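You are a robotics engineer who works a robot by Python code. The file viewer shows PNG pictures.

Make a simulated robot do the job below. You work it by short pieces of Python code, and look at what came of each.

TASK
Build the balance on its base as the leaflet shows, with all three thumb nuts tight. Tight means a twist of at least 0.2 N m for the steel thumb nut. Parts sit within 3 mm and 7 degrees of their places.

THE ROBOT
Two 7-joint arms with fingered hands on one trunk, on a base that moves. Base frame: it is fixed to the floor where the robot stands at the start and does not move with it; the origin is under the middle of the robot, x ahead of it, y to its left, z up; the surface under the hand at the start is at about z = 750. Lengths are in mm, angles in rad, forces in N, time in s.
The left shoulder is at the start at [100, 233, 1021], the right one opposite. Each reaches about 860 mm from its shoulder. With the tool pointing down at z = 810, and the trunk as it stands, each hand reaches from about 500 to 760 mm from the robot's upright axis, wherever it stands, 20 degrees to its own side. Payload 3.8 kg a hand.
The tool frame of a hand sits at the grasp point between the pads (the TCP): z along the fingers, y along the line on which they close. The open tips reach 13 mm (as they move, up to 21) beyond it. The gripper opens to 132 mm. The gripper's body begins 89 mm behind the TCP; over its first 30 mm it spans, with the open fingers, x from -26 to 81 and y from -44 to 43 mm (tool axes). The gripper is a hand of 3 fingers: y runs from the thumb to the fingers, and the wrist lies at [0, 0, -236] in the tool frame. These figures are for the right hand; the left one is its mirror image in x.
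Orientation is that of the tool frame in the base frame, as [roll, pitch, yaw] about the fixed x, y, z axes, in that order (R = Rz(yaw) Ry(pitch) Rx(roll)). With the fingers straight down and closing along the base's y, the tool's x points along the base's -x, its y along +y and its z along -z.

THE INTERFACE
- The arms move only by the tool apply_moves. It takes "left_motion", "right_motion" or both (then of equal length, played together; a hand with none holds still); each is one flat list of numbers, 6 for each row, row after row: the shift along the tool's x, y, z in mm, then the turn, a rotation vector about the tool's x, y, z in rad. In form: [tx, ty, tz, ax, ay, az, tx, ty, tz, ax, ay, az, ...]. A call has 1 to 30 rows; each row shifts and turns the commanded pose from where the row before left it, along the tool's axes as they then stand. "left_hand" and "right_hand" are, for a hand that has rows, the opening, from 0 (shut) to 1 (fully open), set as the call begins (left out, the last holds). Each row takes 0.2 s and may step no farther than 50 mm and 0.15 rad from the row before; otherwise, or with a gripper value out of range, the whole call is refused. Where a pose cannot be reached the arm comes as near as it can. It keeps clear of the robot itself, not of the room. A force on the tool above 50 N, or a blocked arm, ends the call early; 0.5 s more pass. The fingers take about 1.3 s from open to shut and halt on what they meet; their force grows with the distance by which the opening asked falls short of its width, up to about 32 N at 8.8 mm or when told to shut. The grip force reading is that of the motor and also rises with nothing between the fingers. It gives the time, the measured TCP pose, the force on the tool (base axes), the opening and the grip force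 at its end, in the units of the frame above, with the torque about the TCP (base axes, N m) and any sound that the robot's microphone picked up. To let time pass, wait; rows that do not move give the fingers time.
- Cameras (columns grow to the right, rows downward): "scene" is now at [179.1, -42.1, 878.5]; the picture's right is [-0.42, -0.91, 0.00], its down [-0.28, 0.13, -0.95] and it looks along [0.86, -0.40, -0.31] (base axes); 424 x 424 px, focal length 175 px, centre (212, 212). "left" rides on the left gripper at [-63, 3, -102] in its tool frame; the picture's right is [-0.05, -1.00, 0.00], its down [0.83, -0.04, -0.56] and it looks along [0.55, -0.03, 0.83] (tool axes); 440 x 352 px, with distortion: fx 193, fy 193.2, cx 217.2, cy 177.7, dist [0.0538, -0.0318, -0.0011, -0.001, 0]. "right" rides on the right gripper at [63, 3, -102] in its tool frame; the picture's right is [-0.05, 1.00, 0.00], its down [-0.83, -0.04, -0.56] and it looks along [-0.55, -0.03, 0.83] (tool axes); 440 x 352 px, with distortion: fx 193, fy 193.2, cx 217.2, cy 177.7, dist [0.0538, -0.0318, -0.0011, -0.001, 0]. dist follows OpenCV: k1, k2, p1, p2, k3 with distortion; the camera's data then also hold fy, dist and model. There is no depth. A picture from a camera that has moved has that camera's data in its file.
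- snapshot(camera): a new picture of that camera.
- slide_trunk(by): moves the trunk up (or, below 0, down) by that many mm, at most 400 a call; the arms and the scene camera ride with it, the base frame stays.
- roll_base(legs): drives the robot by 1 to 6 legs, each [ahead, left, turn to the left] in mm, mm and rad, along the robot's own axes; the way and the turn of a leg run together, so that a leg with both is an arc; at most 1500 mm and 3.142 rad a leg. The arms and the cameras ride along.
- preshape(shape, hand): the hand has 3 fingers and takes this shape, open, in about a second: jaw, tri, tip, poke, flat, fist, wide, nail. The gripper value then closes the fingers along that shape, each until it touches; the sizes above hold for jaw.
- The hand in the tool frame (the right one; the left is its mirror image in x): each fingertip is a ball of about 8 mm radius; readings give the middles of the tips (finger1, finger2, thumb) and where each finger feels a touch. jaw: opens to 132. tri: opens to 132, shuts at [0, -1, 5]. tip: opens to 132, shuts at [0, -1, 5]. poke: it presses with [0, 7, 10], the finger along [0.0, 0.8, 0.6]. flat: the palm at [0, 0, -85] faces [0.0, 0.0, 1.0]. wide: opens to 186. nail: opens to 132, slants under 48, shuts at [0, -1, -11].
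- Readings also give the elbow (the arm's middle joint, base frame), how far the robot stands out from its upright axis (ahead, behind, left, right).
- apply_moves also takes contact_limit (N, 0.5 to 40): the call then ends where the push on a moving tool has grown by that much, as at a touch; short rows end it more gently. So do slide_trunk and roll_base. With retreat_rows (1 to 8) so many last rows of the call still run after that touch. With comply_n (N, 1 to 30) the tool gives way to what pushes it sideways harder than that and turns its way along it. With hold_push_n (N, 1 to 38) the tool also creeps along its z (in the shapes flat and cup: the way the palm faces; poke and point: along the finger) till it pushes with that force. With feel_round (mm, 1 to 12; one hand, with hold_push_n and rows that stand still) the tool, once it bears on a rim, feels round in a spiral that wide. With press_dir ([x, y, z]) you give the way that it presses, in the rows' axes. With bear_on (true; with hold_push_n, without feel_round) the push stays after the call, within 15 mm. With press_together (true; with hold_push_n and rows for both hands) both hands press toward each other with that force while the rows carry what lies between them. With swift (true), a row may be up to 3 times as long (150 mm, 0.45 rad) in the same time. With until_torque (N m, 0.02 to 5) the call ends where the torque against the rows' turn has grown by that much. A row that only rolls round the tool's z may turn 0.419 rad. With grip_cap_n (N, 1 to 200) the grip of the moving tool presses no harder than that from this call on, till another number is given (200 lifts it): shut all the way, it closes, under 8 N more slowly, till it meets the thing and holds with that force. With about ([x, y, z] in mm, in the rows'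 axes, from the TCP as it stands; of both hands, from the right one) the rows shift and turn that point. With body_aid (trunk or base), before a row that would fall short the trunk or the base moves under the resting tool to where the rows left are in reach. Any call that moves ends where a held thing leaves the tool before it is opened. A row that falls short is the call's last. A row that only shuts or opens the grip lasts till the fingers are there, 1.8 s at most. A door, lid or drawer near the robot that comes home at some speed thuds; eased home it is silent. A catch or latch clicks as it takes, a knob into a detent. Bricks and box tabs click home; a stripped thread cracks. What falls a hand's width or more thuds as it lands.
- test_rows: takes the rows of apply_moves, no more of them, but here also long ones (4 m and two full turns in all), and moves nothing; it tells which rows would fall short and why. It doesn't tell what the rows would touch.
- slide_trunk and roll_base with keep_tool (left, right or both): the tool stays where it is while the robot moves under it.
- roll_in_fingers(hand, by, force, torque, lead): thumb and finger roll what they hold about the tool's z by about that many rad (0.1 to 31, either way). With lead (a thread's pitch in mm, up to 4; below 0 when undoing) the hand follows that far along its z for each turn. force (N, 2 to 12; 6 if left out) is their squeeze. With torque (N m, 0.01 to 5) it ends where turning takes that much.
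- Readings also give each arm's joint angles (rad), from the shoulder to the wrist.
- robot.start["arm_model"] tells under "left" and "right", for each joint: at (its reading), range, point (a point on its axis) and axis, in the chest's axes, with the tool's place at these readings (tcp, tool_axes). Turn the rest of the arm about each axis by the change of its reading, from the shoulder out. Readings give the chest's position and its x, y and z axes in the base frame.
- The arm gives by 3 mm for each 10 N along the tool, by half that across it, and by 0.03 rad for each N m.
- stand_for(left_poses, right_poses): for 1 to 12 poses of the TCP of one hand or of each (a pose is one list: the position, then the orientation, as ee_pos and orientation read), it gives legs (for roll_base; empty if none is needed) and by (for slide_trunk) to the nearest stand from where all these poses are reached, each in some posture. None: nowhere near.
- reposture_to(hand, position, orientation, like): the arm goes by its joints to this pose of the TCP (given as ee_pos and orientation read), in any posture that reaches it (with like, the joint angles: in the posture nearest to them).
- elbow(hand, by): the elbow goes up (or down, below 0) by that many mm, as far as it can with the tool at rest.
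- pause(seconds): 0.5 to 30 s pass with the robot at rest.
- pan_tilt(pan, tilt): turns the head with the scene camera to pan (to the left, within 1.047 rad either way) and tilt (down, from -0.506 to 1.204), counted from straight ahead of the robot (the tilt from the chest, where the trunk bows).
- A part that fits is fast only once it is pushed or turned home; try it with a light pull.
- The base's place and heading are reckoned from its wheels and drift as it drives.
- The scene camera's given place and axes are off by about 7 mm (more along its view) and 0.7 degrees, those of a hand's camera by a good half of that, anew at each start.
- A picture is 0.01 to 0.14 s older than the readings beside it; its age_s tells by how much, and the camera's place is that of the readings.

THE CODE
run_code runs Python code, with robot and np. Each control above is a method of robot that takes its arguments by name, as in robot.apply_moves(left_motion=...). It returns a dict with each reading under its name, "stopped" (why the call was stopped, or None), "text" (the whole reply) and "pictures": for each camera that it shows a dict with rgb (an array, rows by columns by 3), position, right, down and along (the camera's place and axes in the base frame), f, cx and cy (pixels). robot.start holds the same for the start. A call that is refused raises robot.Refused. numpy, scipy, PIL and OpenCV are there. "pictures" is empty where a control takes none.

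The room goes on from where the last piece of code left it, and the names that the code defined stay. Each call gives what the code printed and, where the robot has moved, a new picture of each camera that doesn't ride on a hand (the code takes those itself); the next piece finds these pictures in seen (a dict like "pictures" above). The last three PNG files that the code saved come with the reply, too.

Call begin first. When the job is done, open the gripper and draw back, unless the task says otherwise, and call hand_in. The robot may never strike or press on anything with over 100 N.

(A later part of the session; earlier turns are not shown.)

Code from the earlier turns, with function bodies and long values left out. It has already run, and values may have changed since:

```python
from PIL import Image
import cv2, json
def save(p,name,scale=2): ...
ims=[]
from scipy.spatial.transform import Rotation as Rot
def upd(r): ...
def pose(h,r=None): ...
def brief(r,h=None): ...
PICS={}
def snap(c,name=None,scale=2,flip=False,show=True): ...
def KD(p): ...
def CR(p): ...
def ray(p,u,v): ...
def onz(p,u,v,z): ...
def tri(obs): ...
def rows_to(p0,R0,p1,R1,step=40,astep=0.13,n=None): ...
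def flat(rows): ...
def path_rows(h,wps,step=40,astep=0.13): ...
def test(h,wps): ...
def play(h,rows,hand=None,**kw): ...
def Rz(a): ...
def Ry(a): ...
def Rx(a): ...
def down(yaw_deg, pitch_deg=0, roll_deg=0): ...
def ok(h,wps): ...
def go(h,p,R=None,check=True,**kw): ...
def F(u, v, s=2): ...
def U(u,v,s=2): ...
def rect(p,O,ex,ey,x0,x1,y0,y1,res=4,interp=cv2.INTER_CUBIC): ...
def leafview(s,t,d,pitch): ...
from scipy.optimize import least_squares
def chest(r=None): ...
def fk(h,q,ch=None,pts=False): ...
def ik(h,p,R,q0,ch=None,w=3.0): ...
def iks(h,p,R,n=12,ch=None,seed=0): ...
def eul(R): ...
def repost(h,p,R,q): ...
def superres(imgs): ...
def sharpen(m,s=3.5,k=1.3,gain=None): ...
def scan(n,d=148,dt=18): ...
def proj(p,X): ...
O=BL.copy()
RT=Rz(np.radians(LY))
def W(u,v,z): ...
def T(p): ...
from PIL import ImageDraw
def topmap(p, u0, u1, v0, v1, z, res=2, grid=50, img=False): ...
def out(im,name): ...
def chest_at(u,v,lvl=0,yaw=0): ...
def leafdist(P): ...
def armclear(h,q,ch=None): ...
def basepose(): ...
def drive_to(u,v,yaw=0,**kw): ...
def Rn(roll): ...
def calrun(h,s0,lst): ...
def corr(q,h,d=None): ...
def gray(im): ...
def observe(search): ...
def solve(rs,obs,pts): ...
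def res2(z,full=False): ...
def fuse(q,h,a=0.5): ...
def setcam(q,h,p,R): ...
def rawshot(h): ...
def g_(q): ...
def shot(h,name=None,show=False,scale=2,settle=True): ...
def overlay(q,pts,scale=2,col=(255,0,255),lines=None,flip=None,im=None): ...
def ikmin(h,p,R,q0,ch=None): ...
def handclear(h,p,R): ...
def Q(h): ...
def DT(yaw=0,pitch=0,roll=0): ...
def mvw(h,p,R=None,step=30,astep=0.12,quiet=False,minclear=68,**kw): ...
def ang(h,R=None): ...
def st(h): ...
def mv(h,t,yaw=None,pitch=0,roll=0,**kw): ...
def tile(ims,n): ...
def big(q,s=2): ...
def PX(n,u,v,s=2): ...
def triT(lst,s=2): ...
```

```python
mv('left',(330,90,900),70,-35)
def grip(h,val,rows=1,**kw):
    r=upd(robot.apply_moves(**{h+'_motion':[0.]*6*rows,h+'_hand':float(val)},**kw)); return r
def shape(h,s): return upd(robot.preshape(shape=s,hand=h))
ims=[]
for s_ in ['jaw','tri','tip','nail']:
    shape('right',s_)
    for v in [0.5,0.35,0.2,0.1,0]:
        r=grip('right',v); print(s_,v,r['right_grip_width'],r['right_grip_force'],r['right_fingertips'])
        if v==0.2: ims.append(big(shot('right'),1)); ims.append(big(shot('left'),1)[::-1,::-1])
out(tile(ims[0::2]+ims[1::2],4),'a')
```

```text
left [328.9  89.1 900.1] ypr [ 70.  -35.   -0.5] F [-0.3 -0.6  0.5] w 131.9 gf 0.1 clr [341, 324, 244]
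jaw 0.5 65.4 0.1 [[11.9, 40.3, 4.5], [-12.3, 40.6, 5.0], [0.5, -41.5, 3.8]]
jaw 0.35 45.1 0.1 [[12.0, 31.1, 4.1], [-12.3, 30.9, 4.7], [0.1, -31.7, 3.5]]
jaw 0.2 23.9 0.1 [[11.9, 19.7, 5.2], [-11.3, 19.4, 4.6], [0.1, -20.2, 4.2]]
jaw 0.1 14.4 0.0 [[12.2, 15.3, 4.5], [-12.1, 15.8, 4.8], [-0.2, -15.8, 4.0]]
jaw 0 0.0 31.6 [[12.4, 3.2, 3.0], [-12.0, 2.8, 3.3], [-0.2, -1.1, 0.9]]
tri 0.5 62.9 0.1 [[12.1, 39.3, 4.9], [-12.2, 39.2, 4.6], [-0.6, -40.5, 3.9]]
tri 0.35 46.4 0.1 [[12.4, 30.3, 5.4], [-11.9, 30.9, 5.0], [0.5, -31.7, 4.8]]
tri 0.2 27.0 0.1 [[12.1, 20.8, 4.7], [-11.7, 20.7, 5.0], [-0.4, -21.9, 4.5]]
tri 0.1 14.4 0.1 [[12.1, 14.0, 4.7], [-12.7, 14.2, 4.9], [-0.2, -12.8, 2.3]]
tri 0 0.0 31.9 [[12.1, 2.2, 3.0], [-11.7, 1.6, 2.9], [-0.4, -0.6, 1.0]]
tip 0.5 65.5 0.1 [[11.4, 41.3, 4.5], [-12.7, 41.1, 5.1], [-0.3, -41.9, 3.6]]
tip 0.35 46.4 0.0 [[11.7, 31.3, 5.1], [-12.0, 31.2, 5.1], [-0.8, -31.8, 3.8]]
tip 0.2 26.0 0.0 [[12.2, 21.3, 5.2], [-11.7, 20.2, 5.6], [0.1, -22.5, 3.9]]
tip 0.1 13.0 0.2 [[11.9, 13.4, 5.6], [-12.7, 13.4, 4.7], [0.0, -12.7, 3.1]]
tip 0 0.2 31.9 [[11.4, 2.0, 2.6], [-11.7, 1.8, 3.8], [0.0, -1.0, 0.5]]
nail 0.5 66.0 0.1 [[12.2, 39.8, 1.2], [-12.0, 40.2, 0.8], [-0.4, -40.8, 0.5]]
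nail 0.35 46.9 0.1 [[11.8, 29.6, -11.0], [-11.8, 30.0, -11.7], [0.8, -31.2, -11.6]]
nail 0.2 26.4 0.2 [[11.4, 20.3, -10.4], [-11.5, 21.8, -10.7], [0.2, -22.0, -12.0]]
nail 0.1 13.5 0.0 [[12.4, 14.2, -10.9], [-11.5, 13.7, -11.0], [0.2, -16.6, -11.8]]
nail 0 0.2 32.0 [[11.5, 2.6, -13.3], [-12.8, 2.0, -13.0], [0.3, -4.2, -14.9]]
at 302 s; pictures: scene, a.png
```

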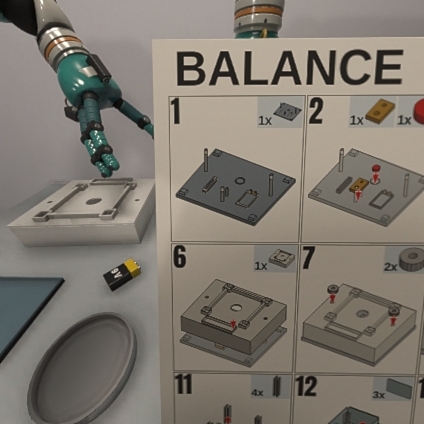

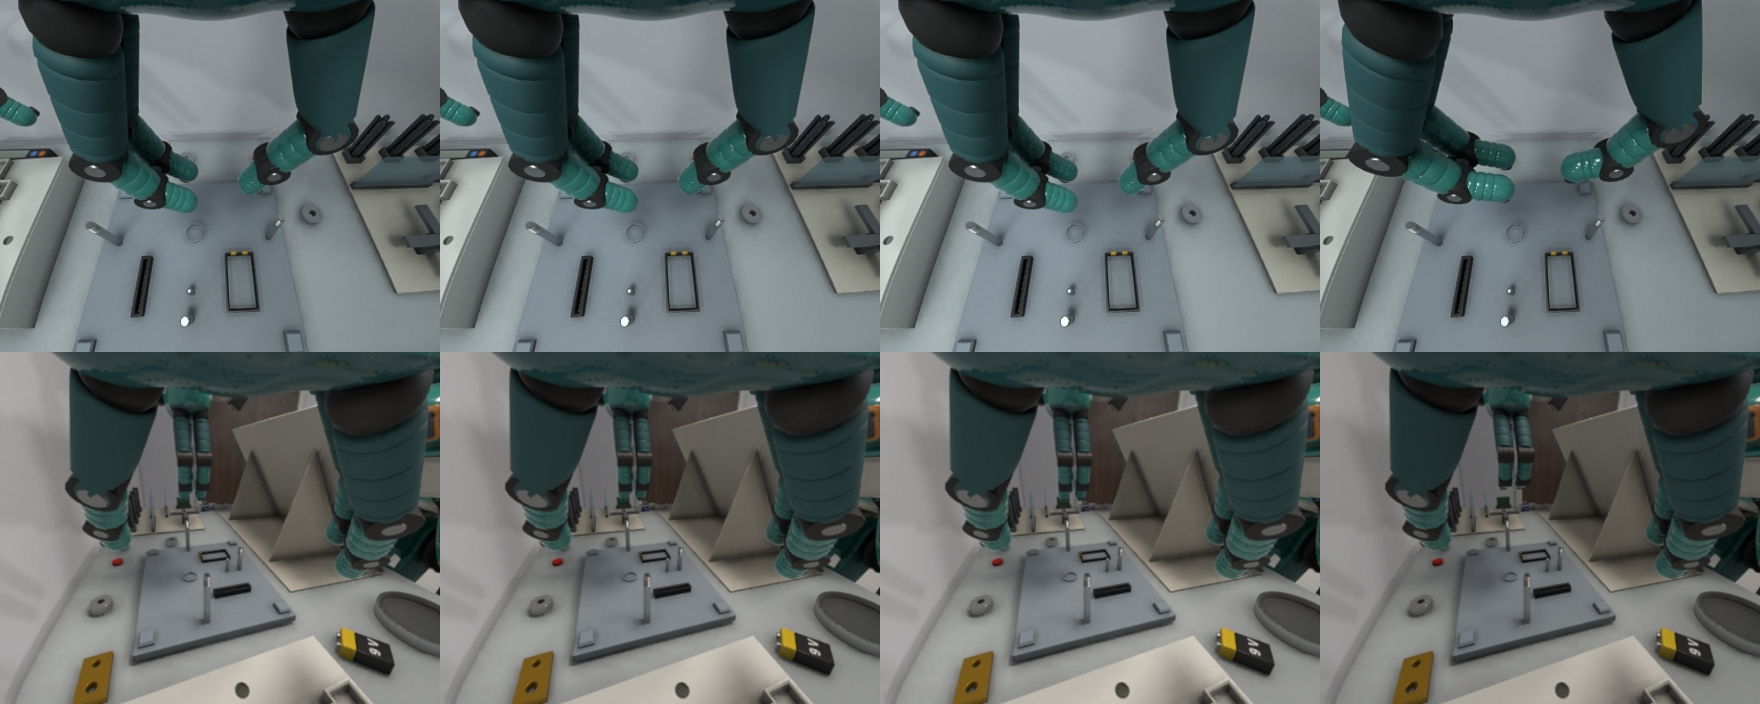

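```python
def toolmap(q,xplane,y0=-110,y1=110,z0=-80,z1=30,res=4):
    p,R=q['tcp']; im=rect(q,p+R[:,0]*xplane,-R[:,1],-R[:,2],-y1,-y0,-z1,-z0,res)
    im=Image.fromarray(np.clip(im*1.6,0,255).astype(np.uint8)); d=ImageDraw.Draw(im)
    for y in range(y0,y1,10):
        for z in range(z0,z1,10):
            X,Y=(y1-y)*res,(z-z0)*res; d.ellipse([X-1,Y-1,X+1,Y+1],fill=(255,255,0) if (y%50==0 or z%50==0) else (255,0,255))
    return np.array(im)
ims=[]
for s_,v in [('nail',0.28),('jaw',0.28),('jaw',0.05)]:
    shape('right',s_); grip('right',v); q=shot('right'); ims.append(toolmap(q,0,res=3)); ims.append(toolmap(q,12,res=3)); print(q['tips'])
out(tile(ims,2),'a')
```

```text
[[ 11.5  26.  -11.3]
 [-11.9  25.4 -11.4]
 [  0.3 -28.3 -12.1]]
[[ 12.1  25.7   6.2]
 [-11.5  26.    6.3]
 [  0.7 -27.2   5.1]]
[[ 11.8  11.1   4.6]
 [-12.5  11.7   4.7]
 [  0.3 -12.2   4.5]]
at 314 s; pictures: scene, a.png
```

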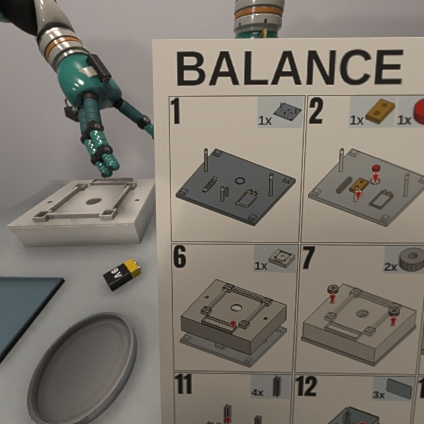

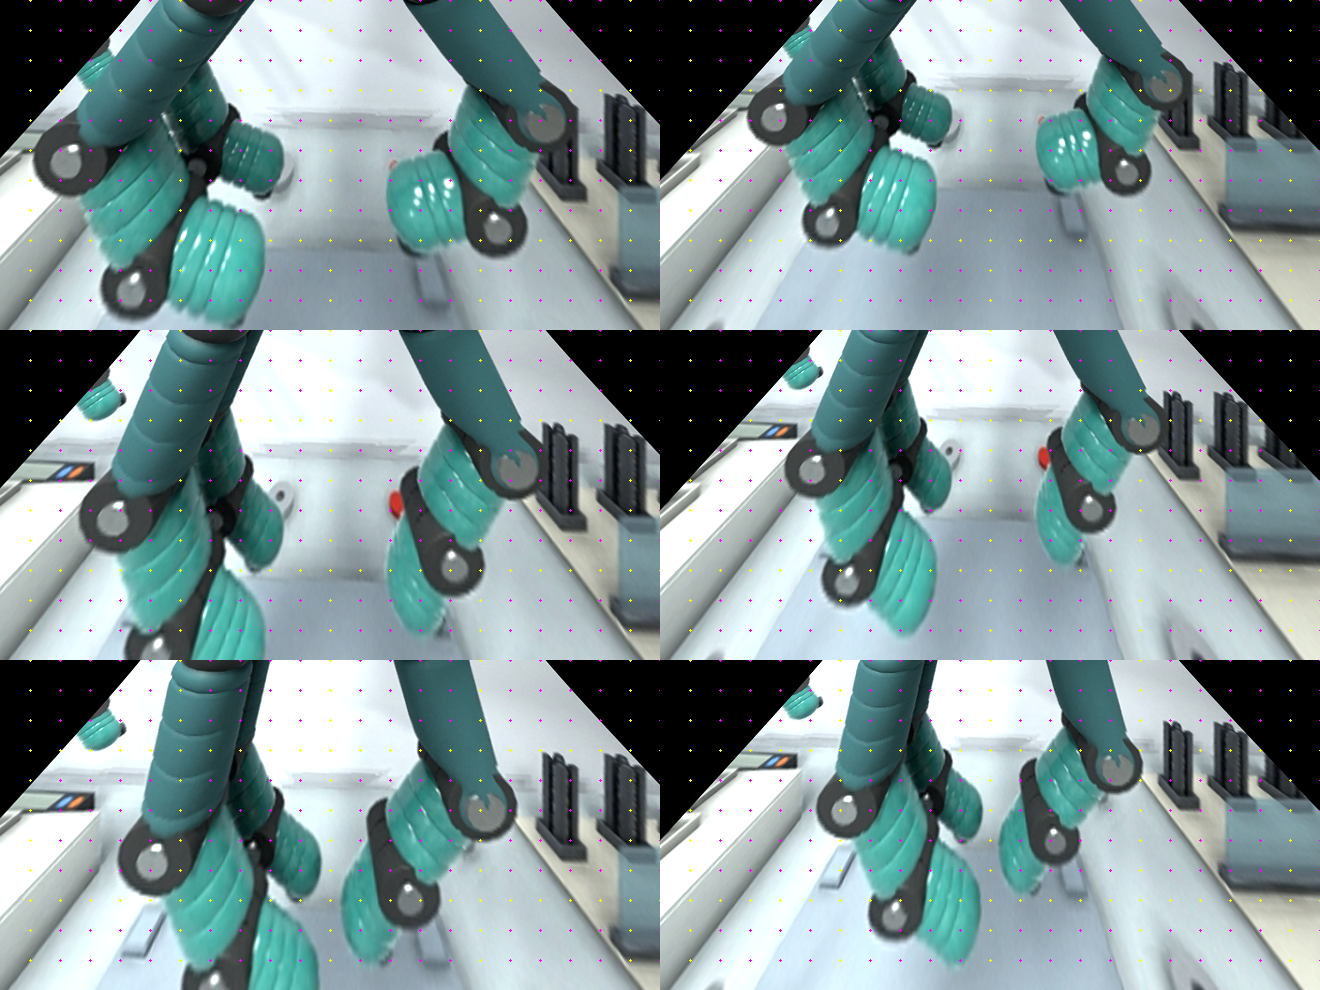

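```python
from scipy.spatial import ConvexHull
from scipy.ndimage import map_coordinates
def box(u,v,z0,z1,lu_,lv_,a=0):
    c,s=np.cos(np.radians(a)),np.sin(np.radians(a))
    return np.array([[u+c*x-s*y,v+s*x+c*y,z] for x in(-lu_/2,lu_/2) for y in(-lv_/2,lv_/2) for z in (z0,z1)])
def cyl(u,v,z0,z1,d,n=32):
    t=np.arange(n)*2*np.pi/n
    return np.vstack([np.c_[u+d/2*np.cos(t),v+d/2*np.sin(t),np.full(n,z)] for z in ([z0] if z0==z1 else [z0,z1])])
def Wn(P): return O+np.asarray(P,float)@RT.T
def Tn(P): return (np.asarray(P,float)-O)@RT
def fingermask(q):
    im=cv2.GaussianBlur(q['rgb'].astype(np.float32),(0,0),1); r_,g_,b_=im[...,0],im[...,1],im[...,2]
    m=((g_>r_*1.28+3)&(g_>b_*0.9)&(b_>r_*1.1)).astype(np.uint8)
    m=cv2.morphologyEx(m,cv2.MORPH_OPEN,np.ones((3,3),np.uint8)); m=cv2.morphologyEx(m,cv2.MORPH_CLOSE,np.ones((13,13),np.uint8))
    return cv2.dilate(m,np.ones((7,7),np.uint8))>0
def samples(q,shapes,rad,spacing=1.5,ming=3.0,pols=None):
    if 'fm' not in q: q['fm']=fingermask(q); q['fl']=cv2.GaussianBlur(q['rgb'].astype(np.float32),(0,0),0.5)
    o=[];off=0;H_,W_=q['fm'].shape; ts=np.arange(-rad-1,rad+1.01,0.25)
    for k,P in enumerate(shapes):
        uv=proj(q,Wn(P)); z=(Wn(P)-q['position'])@q['along']
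        if z.min()>20:
            hv=ConvexHull(uv,qhull_options='QJ').vertices; I=[];carry=0
            for i,j in zip(hv,np.roll(hv,-1)):
                L=np.linalg.norm(uv[j]-uv[i]); 
                if L<1e-3: continue
                m=0 if L<4 else 1.2
                s=carry+m
                while s<L-m: I.append((i,j,s/L)); s+=spacing
                carry=max(0,s-L) if L<4 else 0
            if I:
                I=np.array(I);i=I[:,0].astype(int);j=I[:,1].astype(int);t=I[:,2:3]
                X=P[i]*(1-t)+P[j]*t; x=proj(q,Wn(X)); d=proj(q,Wn(X+(P[j]-P[i])*0.01))-x; d/=np.linalg.norm(d,axis=1,keepdims=True); n=np.c_[d[:,1],-d[:,0]]
                pp=x[:,None]+ts[None,:,None]*n[:,None]
                pr=np.stack([map_coordinates(q['fl'][...,c],[pp[...,1],pp[...,0]],order=3,mode='nearest') for c in range(3)],-1)
                g=(pr[:,4:]-pr[:,:-4]); tt=ts[2:-2]; pol=None if pols is None else pols[k]
                G=np.linalg.norm(g,axis=2)/1.73 if pol is None else np.maximum(g@np.array(pol,float)/np.abs(pol).sum(),0)
                pk=np.zeros_like(G,bool); pk[:,1:-1]=(G[:,1:-1]>=G[:,2:])&(G[:,1:-1]>G[:,:-2])
                sc=np.where(pk,G*np.exp(-0.5*(tt/(rad*0.7))**2),0); b=sc.argmax(1)
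                for a in range(len(x)):
                    bb=b[a]; xi,yi=x[a].round().astype(int)
                    if sc[a,bb]<=0 or G[a,bb]<ming or not(3<xi<W_-4 and 3<yi<H_-4) or q['fm'][yi,xi]: continue
                    g0,g1,g2=G[a,bb-1:bb+2]; e=tt[bb]+0.25*0.5*(g0-g2)/(g0-2*g1+g2-1e-9)
                    o.append((off+i[a],off+j[a],t[a,0],*(x[a]+n[a]*e),*n[a],min(1,G[a,bb]/15),k))
        off+=len(P)
    return np.array(o).reshape(-1,9)
def efit(qs,model,x0,sig,rads=(4,2.5,1.5),pols=None,vs=0.0,verbose=True):
    # model(x)->list of convex point sets in table coords; sig: prior sigmas; vs: sigma of per-view shift
    x0=np.array(x0,float);sig=np.array(sig,float);n=len(x0);nv=len(qs) if vs else 0; z=np.r_[x0,np.zeros(3*nv)]
    for rad in rads:
        SM=[samples(q,[P+(z[n+3*k:n+3*k+3] if vs else 0) for P in model(z[:n])],rad,pols=pols) for k,q in enumerate(qs)]
        def f(z):
            P=np.vstack(model(z[:n]));o=[]
            for k,(q,s) in enumerate(zip(qs,SM)):
                X=P[s[:,0].astype(int)]*(1-s[:,2:3])+P[s[:,1].astype(int)]*s[:,2:3]+(z[n+3*k:n+3*k+3] if vs else 0)
                e=((proj(q,Wn(X))-s[:,3:5])*s[:,5:7]).sum(1); c=0.12*rad+0.1
                o.append(np.sign(e)*c*np.sqrt(np.log1p((e/c)**2))*s[:,7])
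            return np.concatenate(o+[(z[:n]-x0)/sig*0.6,z[n:]/(vs or 1)*0.6])
        s_=least_squares(f,z,diff_step=None,max_nfev=30); z=s_.x
    sd=np.sqrt(np.diag(np.linalg.inv(s_.jac.T@s_.jac)))[:n]*0.5
    if verbose: print('fit',z[:n].round(2),'sd',sd.round(2),'n',[len(s) for s in SM],'rms %.2f'%np.sqrt((s_.fun**2).mean()), z[n:].round(1) if vs else '')
    efit.off=z[n:].reshape(-1,3); efit.sd=sd; efit.n=sum(len(s) for s in SM)
    return z[:n]
def draw(q,shapes,scale=6,margin=14,wire=False,gain=1.4,roi=None):
    uv=[proj(q,Wn(P)) for P in shapes]; a=np.vstack(uv if roi is None else [proj(q,Wn(roi))]); H_,W_=q['rgb'].shape[:2]
    x0,y0=np.maximum(a.min(0)-margin,0).astype(int); x1,y1=np.minimum(a.max(0)+margin,[W_,H_]).astype(int)
    im=cv2.resize(np.clip(q['rgb'][y0:y1,x0:x1]*gain,0,255).astype(np.uint8),None,fx=scale,fy=scale,interpolation=cv2.INTER_CUBIC)
    for P,u in zip(shapes,uv):
        hv=ConvexHull(u,qhull_options='QJ').vertices
        for i,j in zip(hv,np.roll(hv,-1)):
            m=max(1,int(np.linalg.norm(u[i]-u[j])*scale/7)); t=np.arange(m)[:,None]/m
            for x,y in (proj(q,Wn(P[i]*(1-t)+P[j]*t))-[x0,y0]+0.5)*scale-0.5: cv2.circle(im,(int(round(x)),int(round(y))),1,(255,0,255),-1)
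    return im[::-1,::-1].copy() if q.get('hand')=='right' else im
def place(shapes,u,v,z,a):
    R=Rz(np.radians(a)); return [P@R.T+np.array([u,v,z]) for P in shapes]
# plate frame: origin midway between the tall studs, on the plate's top
def plate_shapes(g):
    su,sv,sl,sw,sh,bu,bv,bl,bw,bh,tv,th,fu,fh,du,dh,ru,rd=g
    return [box(su,sv,0,sh,sl,sw),box(bu,bv,0,bh,bl,bw),cyl(0,tv,0,th,8),cyl(0,-tv,0,th,8),cyl(fu,0,0,fh,8),cyl(du,0,0,dh,6),cyl(ru,0,2,2,rd),box(-15,0,0,0.01,188,218)]
g0=[-44,53,56,12,9,-45,-54,56,35,6,90,64,-76,42,-54,22,8,20]
qs=[PICS[n] for n in('b1','b2','b3','b4')]
x=efit(qs,lambda x:place(plate_shapes(x[4:]),*x[:4]),[329.3,-67,763.5,-0.7]+g0,[2,2,2,1]+[2]*18,vs=0.4,rads=(3,2,1.5,1.5))
sh=place(plate_shapes(x[4:]),*x[:4])
out(tile([draw(q,[P+o for P in sh],3,0) for q,o in zip(qs[1:3],efit.off[1:3])],2),'a')
```

```text
fit [328.76 -67.13 765.52  -0.74 -45.06  51.93  54.84  10.83   8.45 -44.95 -52.04  54.89  33.03   5.24  90.02  62.36 -76.08  40.37 -54.06  21.05   7.24  21.47] sd [0.17 0.17 0.17 0.02 0.09 0.05 0.16 0.09 0.21 0.07 0.05 0.13 0.1  0.19 0.06 0.22 0.08 0.28 0.12 0.78 0.11 0.17] n [696, 883, 813, 787] rms 0.17 [ 0.2  0.2  0.4  0.2 -0.5 -0.2  0.1  0.   0.1 -0.5  0.3 -0.3]
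at 314 s; pictures: a.png
```

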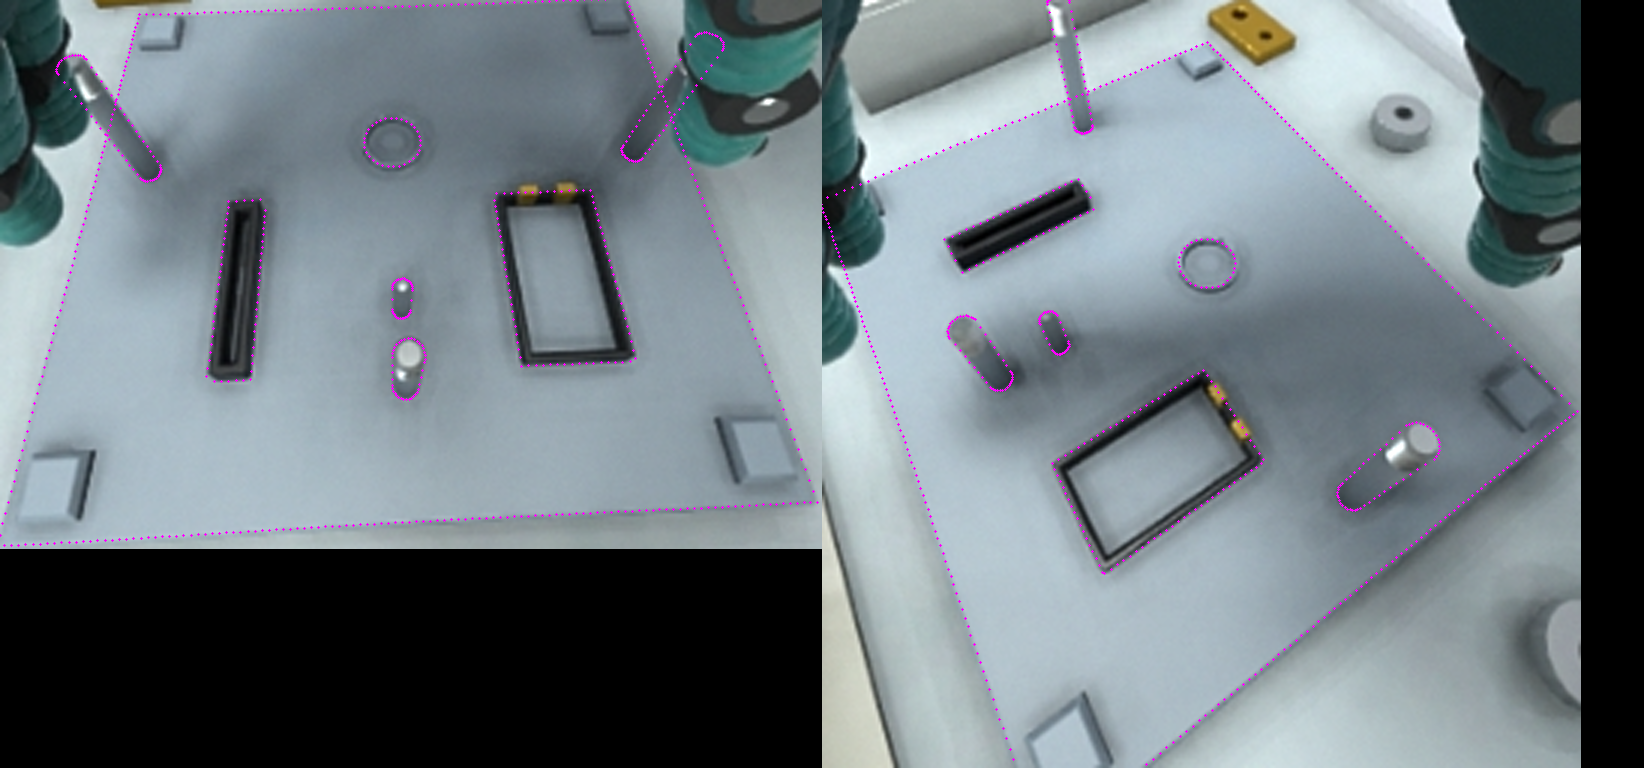

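```python
def plate_shapes2(g):
    sh,bh,th,fh,dh,ru,rd,rh,pu,pl,pw,sl,sw,bl,bw,ph=g
    return [box(-45,52,0,sh,sl,sw),box(-45,-52,0,bh,bl,bw),cyl(0,90,0,th,8),cyl(0,-90,0,th,8),cyl(-76,0,0,fh,8),cyl(-54,0,0,dh,6),cyl(ru,0,rh,rh,rd),box(pu,0,0,0.01,pl,pw)]
g0=[8.5,5.2,62.4,40.4,21,7.2,21.5,2,-15,188,218,55,11,55,33,0]
qs=[PICS[n] for n in('b1','b2','b3','b4','b5','b6')]
x=efit(qs,lambda x:place(plate_shapes2(x[4:]),*x[:4]),[328.8,-67.1,765,-0.74]+g0,[2,2,2,1]+[2]*16,vs=0.4,rads=(2,1.5,1.5))
PG=x[4:].copy(); PLATE=x[:4].copy(); PSH=plate_shapes2(PG)
for q,o in zip(qs,efit.off): q['position']=q['position']-RT@o
def spacer_sh(L=44,Wd=26,H=8,d1=9.6,d2=7.6,a=-11,b=11): return [box(0,0,-H,0,L,Wd),cyl(a,0,0,0,d1),cyl(b,0,0,0,d2)]
qs=[PICS[n] for n in('b1','b2','b3','b6')]
x=efit(qs,lambda x:place(spacer_sh(*x[4:]),*x[:4]),[442.8,46.7,759,-88,44,26,8,9.6,7.6,-11,11],[2,2,2,3]+[1]*7,rads=(2,1.5,1.5)); SP=x[:4]; 
ims=[draw(q,place(spacer_sh(*x[4:]),*SP),6) for q in qs[2:]]
qs=[PICS[n] for n in('b1','b2','b3','b4','b5')]
x=efit(qs,lambda x:[cyl(x[0],x[1],x[2]-x[3],x[2],x[4])],[459,-166,757,5,18],[2,2,2,2,2],rads=(2,1.5,1.5),pols=[(-1,2,2)]); STOP=x
ims.append(draw(qs[4],[cyl(x[0],x[1],x[2]-x[3],x[2],x[4])],6))
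NUT={}
for nm,c,ns in [('A',(458.5,-48),('b1','b2','b3','b4','b5','b6')),('B',(356.4,-221),('b1','b3')),('C',(458.3,-225),('b3','b4','b5','b6'))]:
    m=lambda x:[cyl(x[0],x[1],x[2]-x[3],x[2],x[4]),cyl(x[0],x[1],x[2],x[2],x[5])]
    x=efit([PICS[n] for n in ns],m,[*c,764.5,13,26,8.5],[2,2,2,2,2,1],rads=(2,1.5,1.5)); NUT[nm]=x; ims.append(draw(PICS[ns[-1]],m(x),6))
out(tile(ims,3),'a')
```

```text
fit [328.94 -67.1  765.62  -0.69   8.27   5.12  62.17  40.26  20.62   8.02  21.8    0.48 -15.14 187.79 218.11  54.88  10.88  54.91  33.07  -0.  ] sd [0.14 0.14 0.16 0.01 0.2  0.18 0.23 0.29 0.8  0.08 0.09 0.15 0.05 0.1  0.1  0.15 0.09 0.12 0.09 1.67] n [695, 886, 815, 784, 335, 495] rms 0.17 [-0.   0.1  0.3  0.  -0.5 -0.3 -0.1  0.   0.1 -0.6  0.2 -0.3  0.1 -0.2 -0.5  0.6  0.4  0.7]
fit [441.89  46.63 759.2  -87.16  43.74  25.47   7.46   8.73   6.75 -10.3   11.72] sd [0.15 0.12 0.24 0.3  0.19 0.23 0.29 0.26 0.29 0.21 0.23] n [76, 78, 67, 112] rms 0.17 
fit [ 458.61 -166.11  757.5     5.82   17.72] sd [0.24 0.12 0.34 0.39 0.23] n [24, 25, 37, 24, 34] rms 0.15 
fit [457.2  -48.83 764.85  12.36  25.65   8.05] sd [0.2  0.1  0.26 0.4  0.25 0.21] n [41, 47, 52, 49, 59, 64] rms 0.23 
fit [ 356.31 -221.15  764.78   10.86   25.3     8.46] sd [0.27 0.22 0.58 0.69 0.19 0.14] n [55, 101] rms 0.15 
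fit [ 458.22 -225.31  765.12   13.96   25.75    8.36] sd [0.18 0.17 0.21 0.37 0.23 0.19] n [71, 43, 64, 73] rms 0.23
at 314 s; pictures: a.png
```

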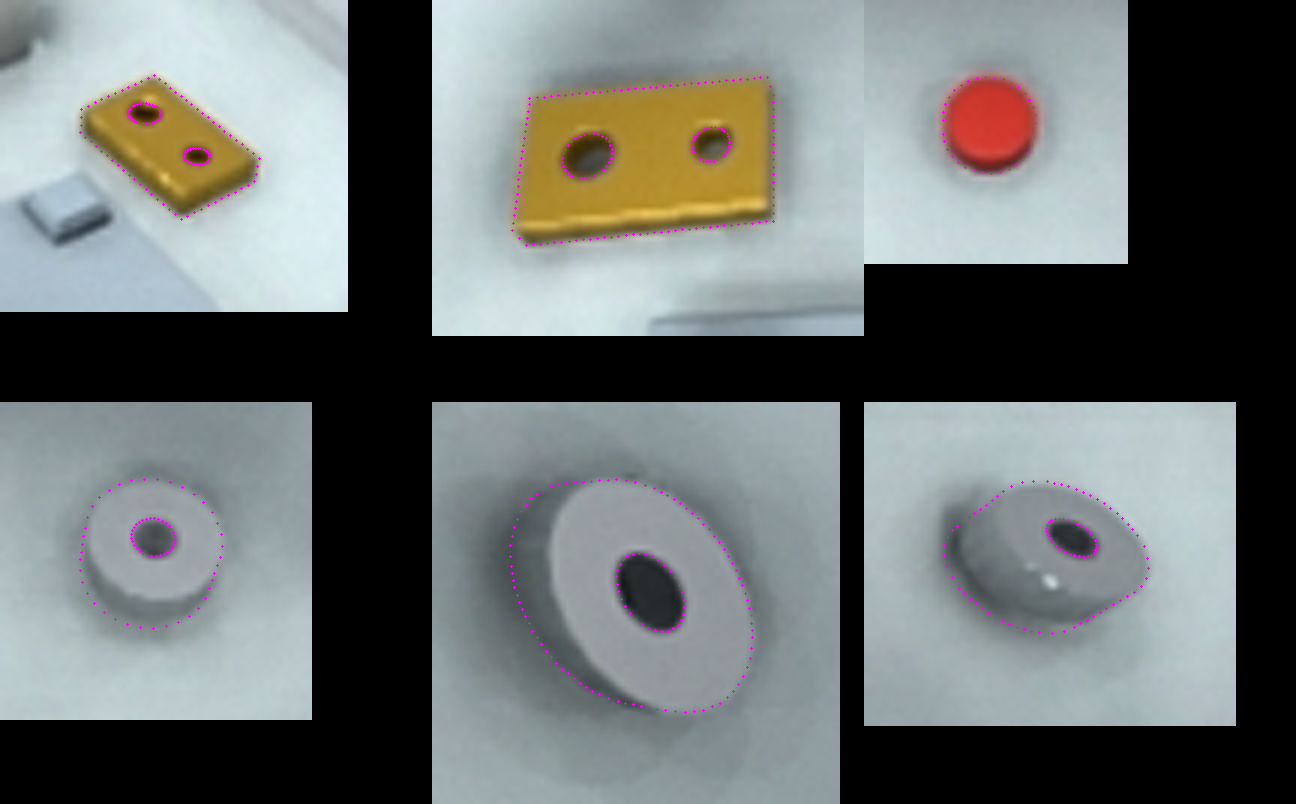

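```python
shape('right','jaw'); grip('right',0.3)
mv('right',(330,-290,940),0)
grip('left',36/132)
mv('left',(380,60,880),92.8)
print(test('left',[(W(441.9,46.6,765),DT(92.8))]))
mv('left',(441.9,46.6,810),92.8)
q=shot('left','g1',show=True); print(Q('left'))
SPS=spacer_sh(44,26,8,8.9,6.9,-10.3,11.7)
x=efit([q],lambda x:place(SPS,*x),SP,[2,2,0.5,2]); out(draw(q,place(SPS,*x)),'a')
```

```text
right [ 330.2 -290.1  941.7] ypr [-0.3  0.1  0. ] F [ 0.3 -0.7  0. ] w 39.1 gf 0.1 clr [185, 176, 182]
left [381.6  61.  880.3] ypr [92.8  0.3  0. ] F [ 0.1 -0.6  0. ] w 36.5 gf 0.1 clr [309, 255, 240]
every row is in reach
left fingertips at the last pose, as now bent (base frame): [[639.0, -337.0, 760.0], [634.0, -360.0, 760.0], [688.0, -359.0, 761.0]]
left [442.7  45.2 809.1] ypr [92.7 -0.3  0.3] F [0.3 1.  0.5] w 36.5 gf 0.1 clr [245, 231, 298]
[ 1.883  0.531 -1.763  0.908 -1.234  1.218  0.756]
fit [441.92  47.2  758.75 -87.06] sd [0.07 0.13 0.34 0.29] n [145] rms 0.19
at 326 s; pictures: scene, g1.png, a.png
```

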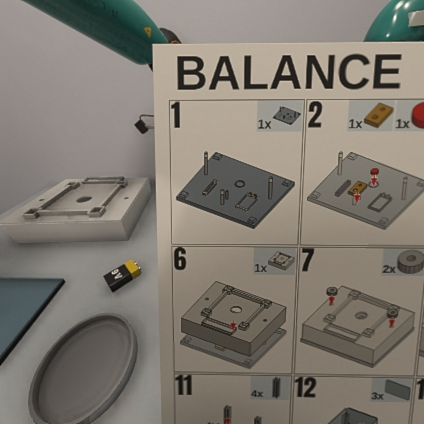

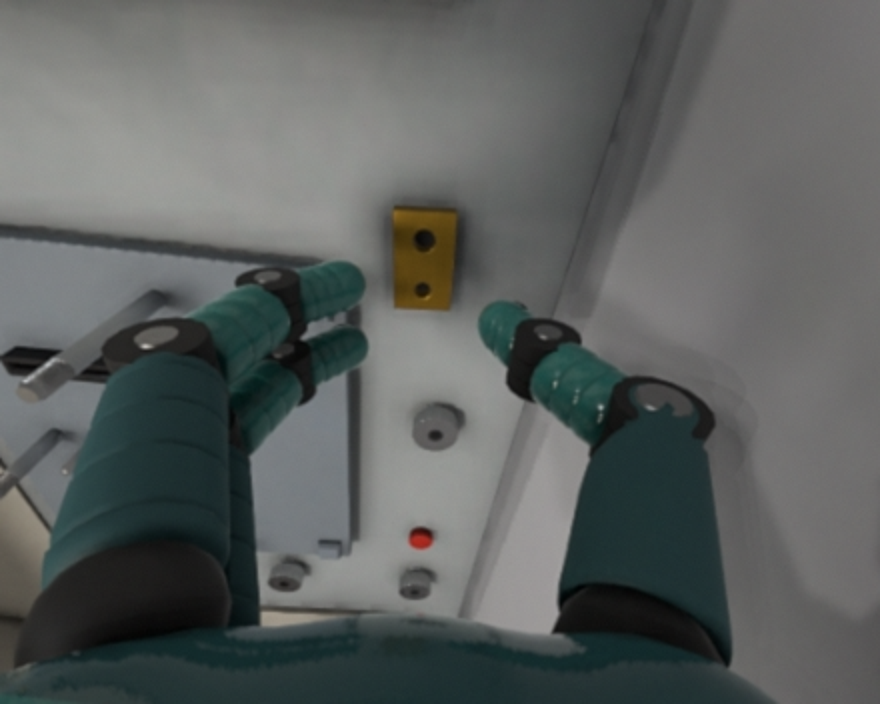

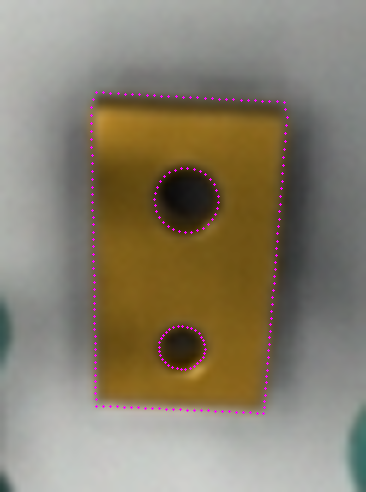

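```python
mv('left',(370,55,890),92.8); mv('left',(370,55,890),0); mv('left',(370,55,890),-87.1)
grip('left',33/132)
mv('left',(442,51,830),-87.1); mv('left',(442,51,790),-87.1)
q=shot('left','g1',show=True); print(Q('left'),q['tips'])
x=efit([q],lambda x:place(SPS,*x),SP,[2,2,0.5,2]); 
```

```text
left [368.3  55.8 890.1] ypr [92.8 -0.3 -0. ] F [ 0.4  0.7 -0.6] w 36.5 gf 0.1 clr [314, 250, 226]
left [370.9  54.5 891. ] ypr [-0.1  0.1  0.3] F [ 0.3 -0.1 -0.5] w 36.5 gf 0.0 clr [308, 249, 228]
left [368.6  55.1 889.1] ypr [-86.9  -0.2  -0.1] F [-0.5  0.7 -0.2] w 36.5 gf 0.0 clr [306, 247, 227]
left [441.8  49.  828.8] ypr [-87.3  -0.1   0. ] F [ 0.6 -0.5  0.5] w 34.4 gf 0.0 clr [251, 238, 298]
left [441.4  50.6 791.3] ypr [-86.9   0.3  -0. ] F [-0.1  0.5 -0.3] w 34.4 gf 0.1 clr [239, 226, 299]
[ 1.77   0.534 -1.562  0.899 -1.438  1.285 -2.365] [[-12.2  24.    5.2]
 [ 11.8  24.3   5.1]
 [ -0.2 -25.4   4.4]]
fit [441.34  48.14 758.87 -87.59] sd [0.07 0.12 0.29 0.28] n [157] rms 0.22
at 337 s; pictures: scene, g1.png
```

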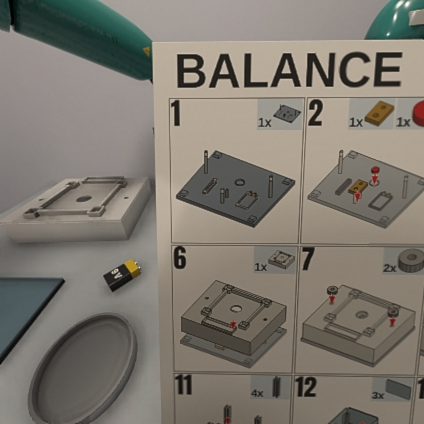

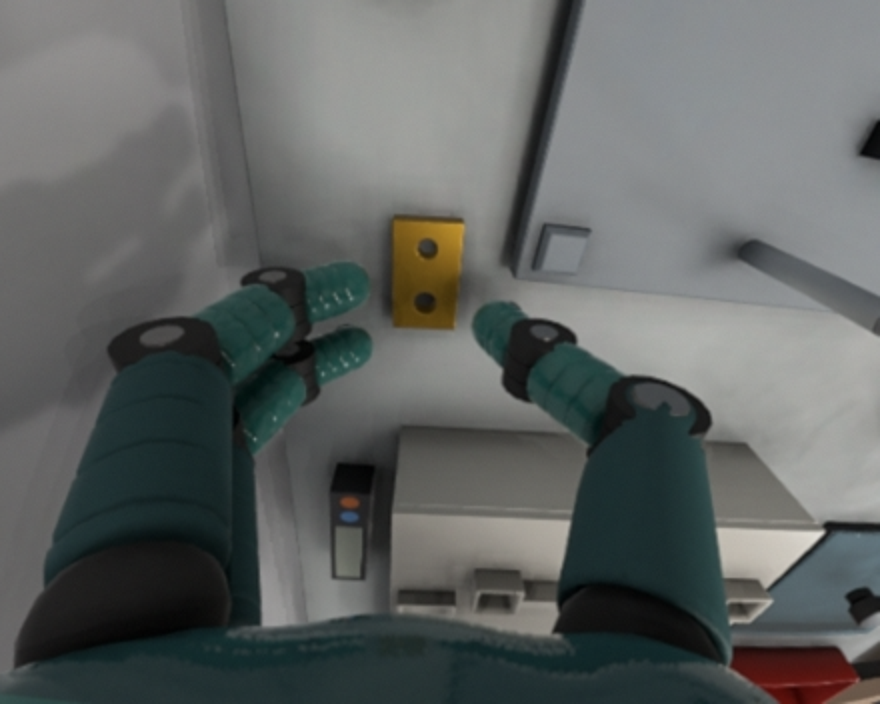

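```python
def rel(h,d=(0,0,0),dyaw=0,step=10,rot=None,tail=0,quiet=False,n=None,**kw):
    p,R=pose(h); Rw=Rz(np.radians(dyaw)) if rot is None else RT@Rot.from_rotvec(np.radians(rot)).as_matrix()@RT.T
    rows=rows_to(p,R,p+RT@np.array(d,float),Rw@R,step=step,astep=0.1,n=n)+[[0]*6]*tail
    r=play(h,rows,**kw)
    if not quiet: st(h)
    return r
r=rel('left',(0,1,-18),step=5,contact_limit=3)
q=shot('left','g1'); x=efit([q],lambda x:place(SPS,*x),SP,[2,2,0.5,2]); print(T(q['tcp'][0]))
r=rel('left',(0,0,-12),step=1,contact_limit=2.5); print(r['text'])
q=shot('left','g1',show=True); x=efit([q],lambda x:place(SPS,*x),SP,[2,2,0.5,2]); print(T(q['tcp'][0])); st('left')
```

```text
left [441.8  53.6 773.6] ypr [-86.9   0.3  -0. ] F [-0.2  0.6 -0.1] w 34.4 gf 0.0 clr [234, 221, 299]
fit [441.64  48.14 758.01 -87.45] sd [0.06 0.13 0.26 0.27] n [175] rms 0.25 
[442.128  53.162 772.935]
STOPPED stopped in row 12 (left hand): the force on the tool changed by as much as was asked; the commanded pose now lies on the row's line, as far along as the tool got
left [443.4  54.7 763.8] ypr [-86.9   0.3  -0. ] F [0.2 0.  0.6] w 34.6 gf 0.1 clr [230, 219, 299]
   | left_touch: [-, [12.5, 23.9, 13.7], -]
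   | stopped in row 12 (left hand): the force on the tool changed by as much as was asked; the commanded pose now lies on the row's line, as far along as the tool got
clock: 342.1
left_ee_pos: [666.0, -345.8, 763.8]
left_orientation: [3.142, 0.005, 1.372]
left_force: [0.2, 0.0, 0.6]
left_torque: [-0.01, -0.01, 0.03]
left_grip_width: 34.6
left_grip_force: 0.1
left_shape: jaw
left_fingertips: [[-12.5, 24.7, 4.9], [12.8, 25.0, 4.5], [-0.2, -25.4, 4.4]]
left_touch: [-, [12.5, 23.9, 13.7], -]
left_joint angles: [1.73, 0.506, -1.569, 0.85, -1.452, 1.25, -2.391]
left_elbow: [474.9, -131.4, 1091.0]
right_ee_pos: [470.2, -651.2, 941.5]
right_orientation: [-3.141, 0.002, 2.884]
right_force: [-0.6, 0.8, -0.2]
right_torque: [0.03, 0.04, 0.0]
right_grip_width: 39.1
right_grip_force: 0.0
right_shape: jaw
right_fingertips: [[12.7, 28.1, 5.3], [-11.7, 28.1, 5.0], [0.2, -28.8, 3.6]]
right_joint angles: [1.77, 1.271, -1.307, 1.754, 1.709, -1.52, -0.684]
right_elbow: [211.0, -803.4, 1184.5]
left joints allow a turn about the tool's z of: [0.524, -5.411]
trunk travel left (down, up): [-429.0, 53.0]
robot x, y, heading: [40.4, -287.5, -0.254]
stands out: [685.0, 280.0, 333.0, 532.0]
chest position: [59.8, -288.5, 1132.5]
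chest axes: [[0.9136, -0.2346, -0.332], [0.2487, 0.9686, 0.0], [0.3215, -0.0826, 0.9433]]
head pan, tilt: [0.002, 0.6]
stopped in row 12 (left hand): the force on the tool changed by as much as was asked; the commanded pose now lies on the row's line, as far along as the tool got
fit [442.14  47.2  758.54 -87.3 ] sd [0.05 0.11 0.22 0.22] n [184] rms 0.23 
[442.999  53.831 765.594]
left [443.1  54.3 765. ] ypr [-86.9   0.2   0.1] F [0.4 0.1 2. ] w 33.8 gf 0.1 clr [231, 219, 299]
   | left_touch: [-, [11.7, 24.0, 14.9], -]
at 343 s; pictures: scene, g1.png
```

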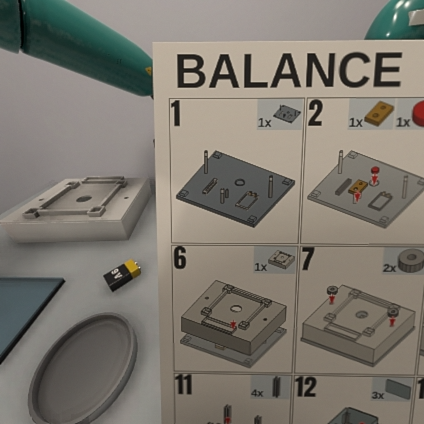

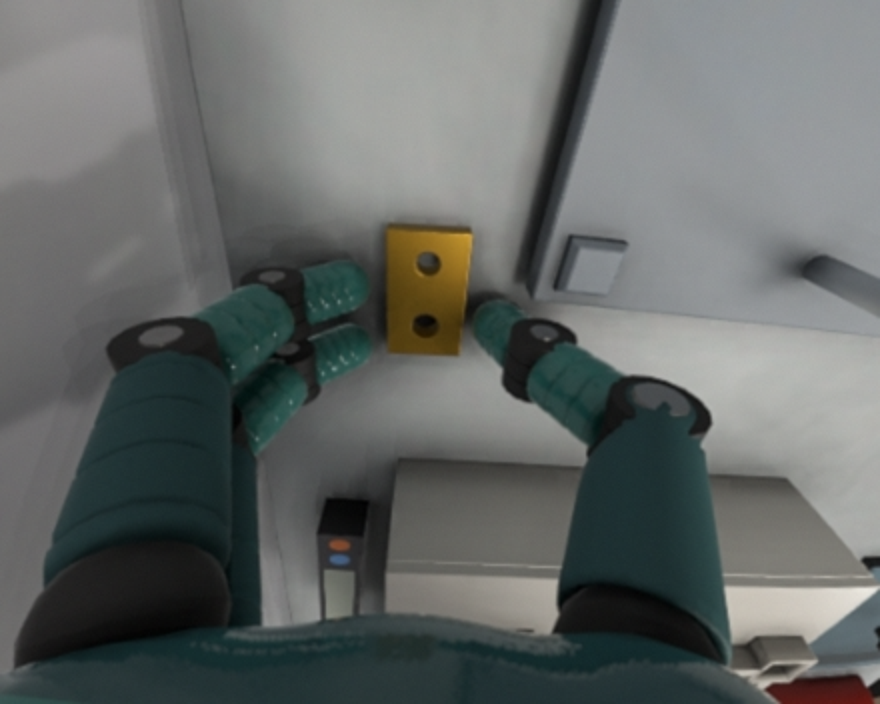

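```python
rel('left',(-0.5,-2.3,0.6),tail=1)
r=grip('left',0,grip_cap_n=10); r=grip('left',0,rows=3); st('left'); print(r['left_fingertips'])
q=shot('left','g1'); x=efit([q],lambda x:place(SPS,*x),SP,[2,2,0.5,2]); print(T(q['tcp'][0]))
def intool(q,x):
    p,R=q['tcp']; return R.T@(W(*x[:3])-p), R.T@RT@Rz(np.radians(x[3]))
HELD=intool(q,x); print(HELD[0])
rel('left',(0,0,16),step=4)
q=shot('left','g2',show=True)
def held_model(q,shapes,H):
    p,R=q['tcp']
    def m(x):
        Rr=RT.T@R@Rot.from_rotvec(np.radians(x[3:6])).as_matrix()@H[1]; c=T(p+R@(H[0]+x[:3]))
        return [P@Rr.T+c for P in shapes]
    return m
def held_fit(q,shapes,H,sig=(2,2,1,2,2,3),**kw):
    m=held_model(q,shapes,H); x=efit([q],m,np.zeros(6),sig,**kw)
    return (H[0]+x[:3],Rot.from_rotvec(np.radians(x[3:6])).as_matrix()@H[1]),m(x)
H2,sh=held_fit(q,SPS,HELD); out(draw(q,sh,8),'a')
```

```text
left [441.1  52.8 765.6] ypr [-86.9   0.3  -0. ] F [ 0.1 -0.5 -0.4] w 34.1 gf 0.1 clr [230, 218, 299]
left [443.3  51.8 768.5] ypr [-86.9   0.3  -0. ] F [0.5 0.3 5.5] w 18.9 gf 5.0 clr [231, 219, 299]
   | left_touch: [[-11.2, 11.0, 9.6], [12.2, 11.6, 9.7], [0.6, -13.7, 10.6]]
[[-11.5, 15.5, 4.7], [11.9, 15.0, 4.1], [0.1, -14.5, 2.4]]
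fit [441.92  47.58 758.89 -86.9 ] sd [0.1  0.11 0.25 0.36] n [111] rms 0.20 
[443.821  51.799 769.435]
[-4.064 -2.138 10.562]
STOPPED stopped in row 4 (left hand): the held thing left the tool; the commanded pose is now the measured one
left [442.2  52.5 775.4] ypr [-86.9   0.3  -0. ] F [-0.2  0.   0.6] w 2.5 gf 0.1 clr [235, 222, 298]
   | stopped in row 4 (left hand): the held thing left the tool; the commanded pose is now the measured one
fit [0.3  1.14 0.13 0.15 0.07 0.59] sd [0.25 0.2  0.81 1.57 1.63 0.65] n [63] rms 0.26
at 347 s; pictures: scene, g2.png, a.png
```

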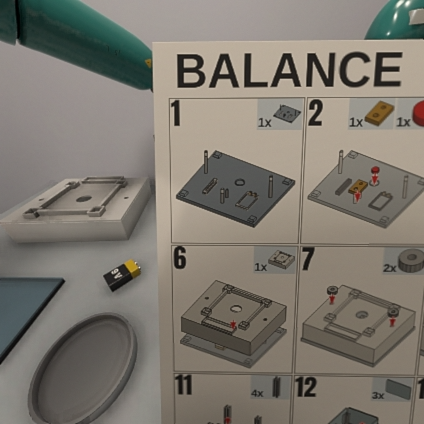

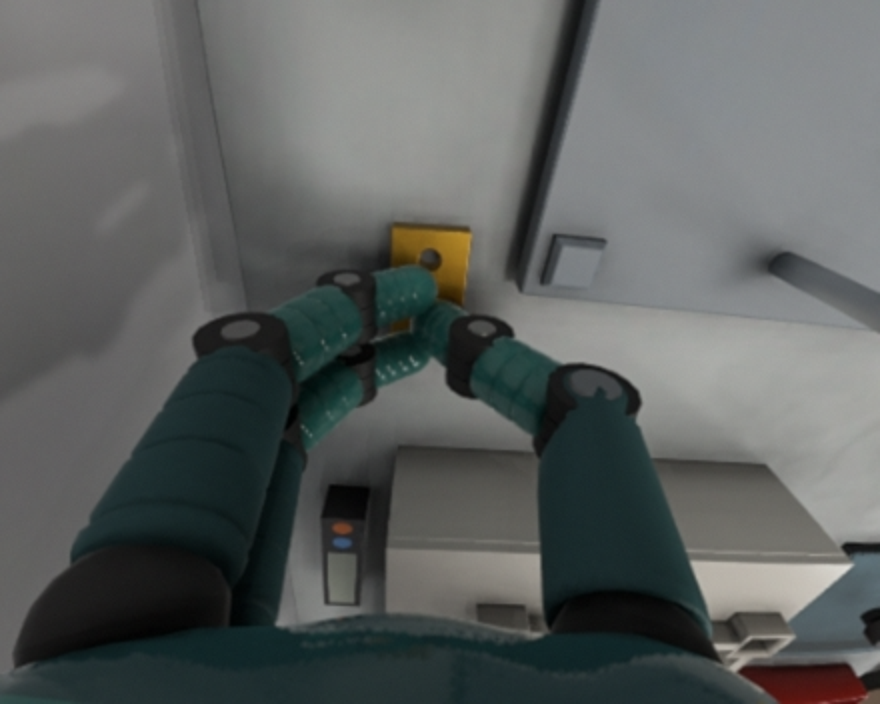

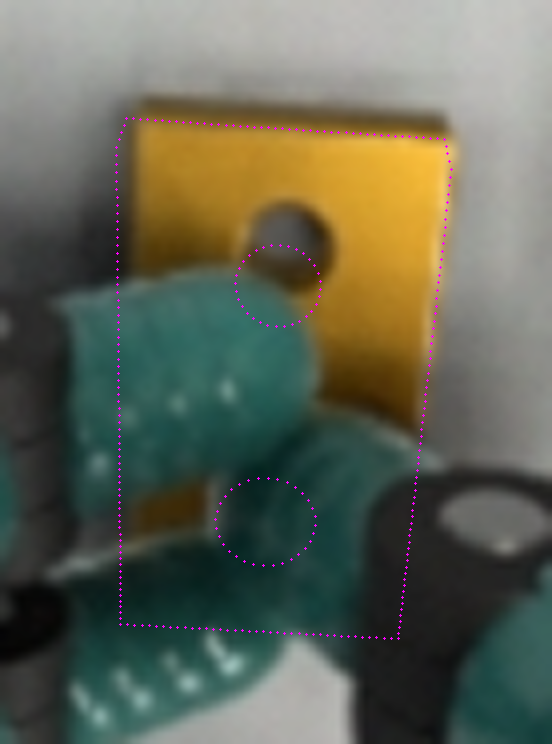

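```python
rel('left',(0,0,35)); grip('left',34/132)
q1=PICS['g2']
print('edge',T(onz(q1,*U(200,0),751)),T(onz(q1,*U(247,280),751)))
print('band',T(onz(q1,*U(167,0),751)),T(onz(q1,*U(200,280),751)))
for n,uv in [('b6',(500,322)),('b6',(500,298)),('b2',(450,207)),('b2',(450,188))]:
    o,d=ray(*PX(n,*uv)); o=T(o); d=RT.T@d; print(n,[ (o+d*(u-o[0])/d[0])[2].round(1) for u in (500,510,520,530)])
for uv in [(200,280),(247,280)]:
    o,d=ray(q1,*U(*uv)); o=T(o); d=RT.T@d; print([ (o+d*(u-o[0])/d[0])[2].round(1) for u in (500,510,520,530)])
mv('left',(380,55,850),-87.1)
shape('left','nail'); r=grip('left',34/132); print(r['left_fingertips'])
q=shot('left','g1',show=True)
```

```text
left [441.7  51.7 809.6] ypr [-86.9   0.3  -0. ] F [-0.5 -0.9 -1. ] w 0.0 gf 9.8 clr [248, 234, 298]
edge [505.929 -22.741 751.   ] [506.554  53.642 751.   ]
band [514.433 -21.992 751.   ] [523.264  55.54  751.   ]
b6 [np.float64(757.5), np.float64(744.1), np.float64(730.8), np.float64(717.4)]
b6 [np.float64(781.0), np.float64(769.2), np.float64(757.4), np.float64(745.7)]
b2 [np.float64(751.7), np.float64(744.3), np.float64(736.9), np.float64(729.5)]
b2 [np.float64(769.2), np.float64(762.4), np.float64(755.6), np.float64(748.9)]
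[np.float64(790.8), np.float64(773.7), np.float64(756.6), np.float64(739.5)]
[np.float64(765.2), np.float64(743.5), np.float64(721.8), np.float64(700.0)]
left [379.7  55.4 850.4] ypr [-86.9   0.3  -0. ] F [ 0.5 -1.   0.5] w 34.4 gf 0.1 clr [296, 238, 239]
[[-11.8, 25.0, -11.1], [12.8, 24.8, -10.7], [0.0, -26.5, -11.7]]
at 355 s; pictures: scene, g1.png
```

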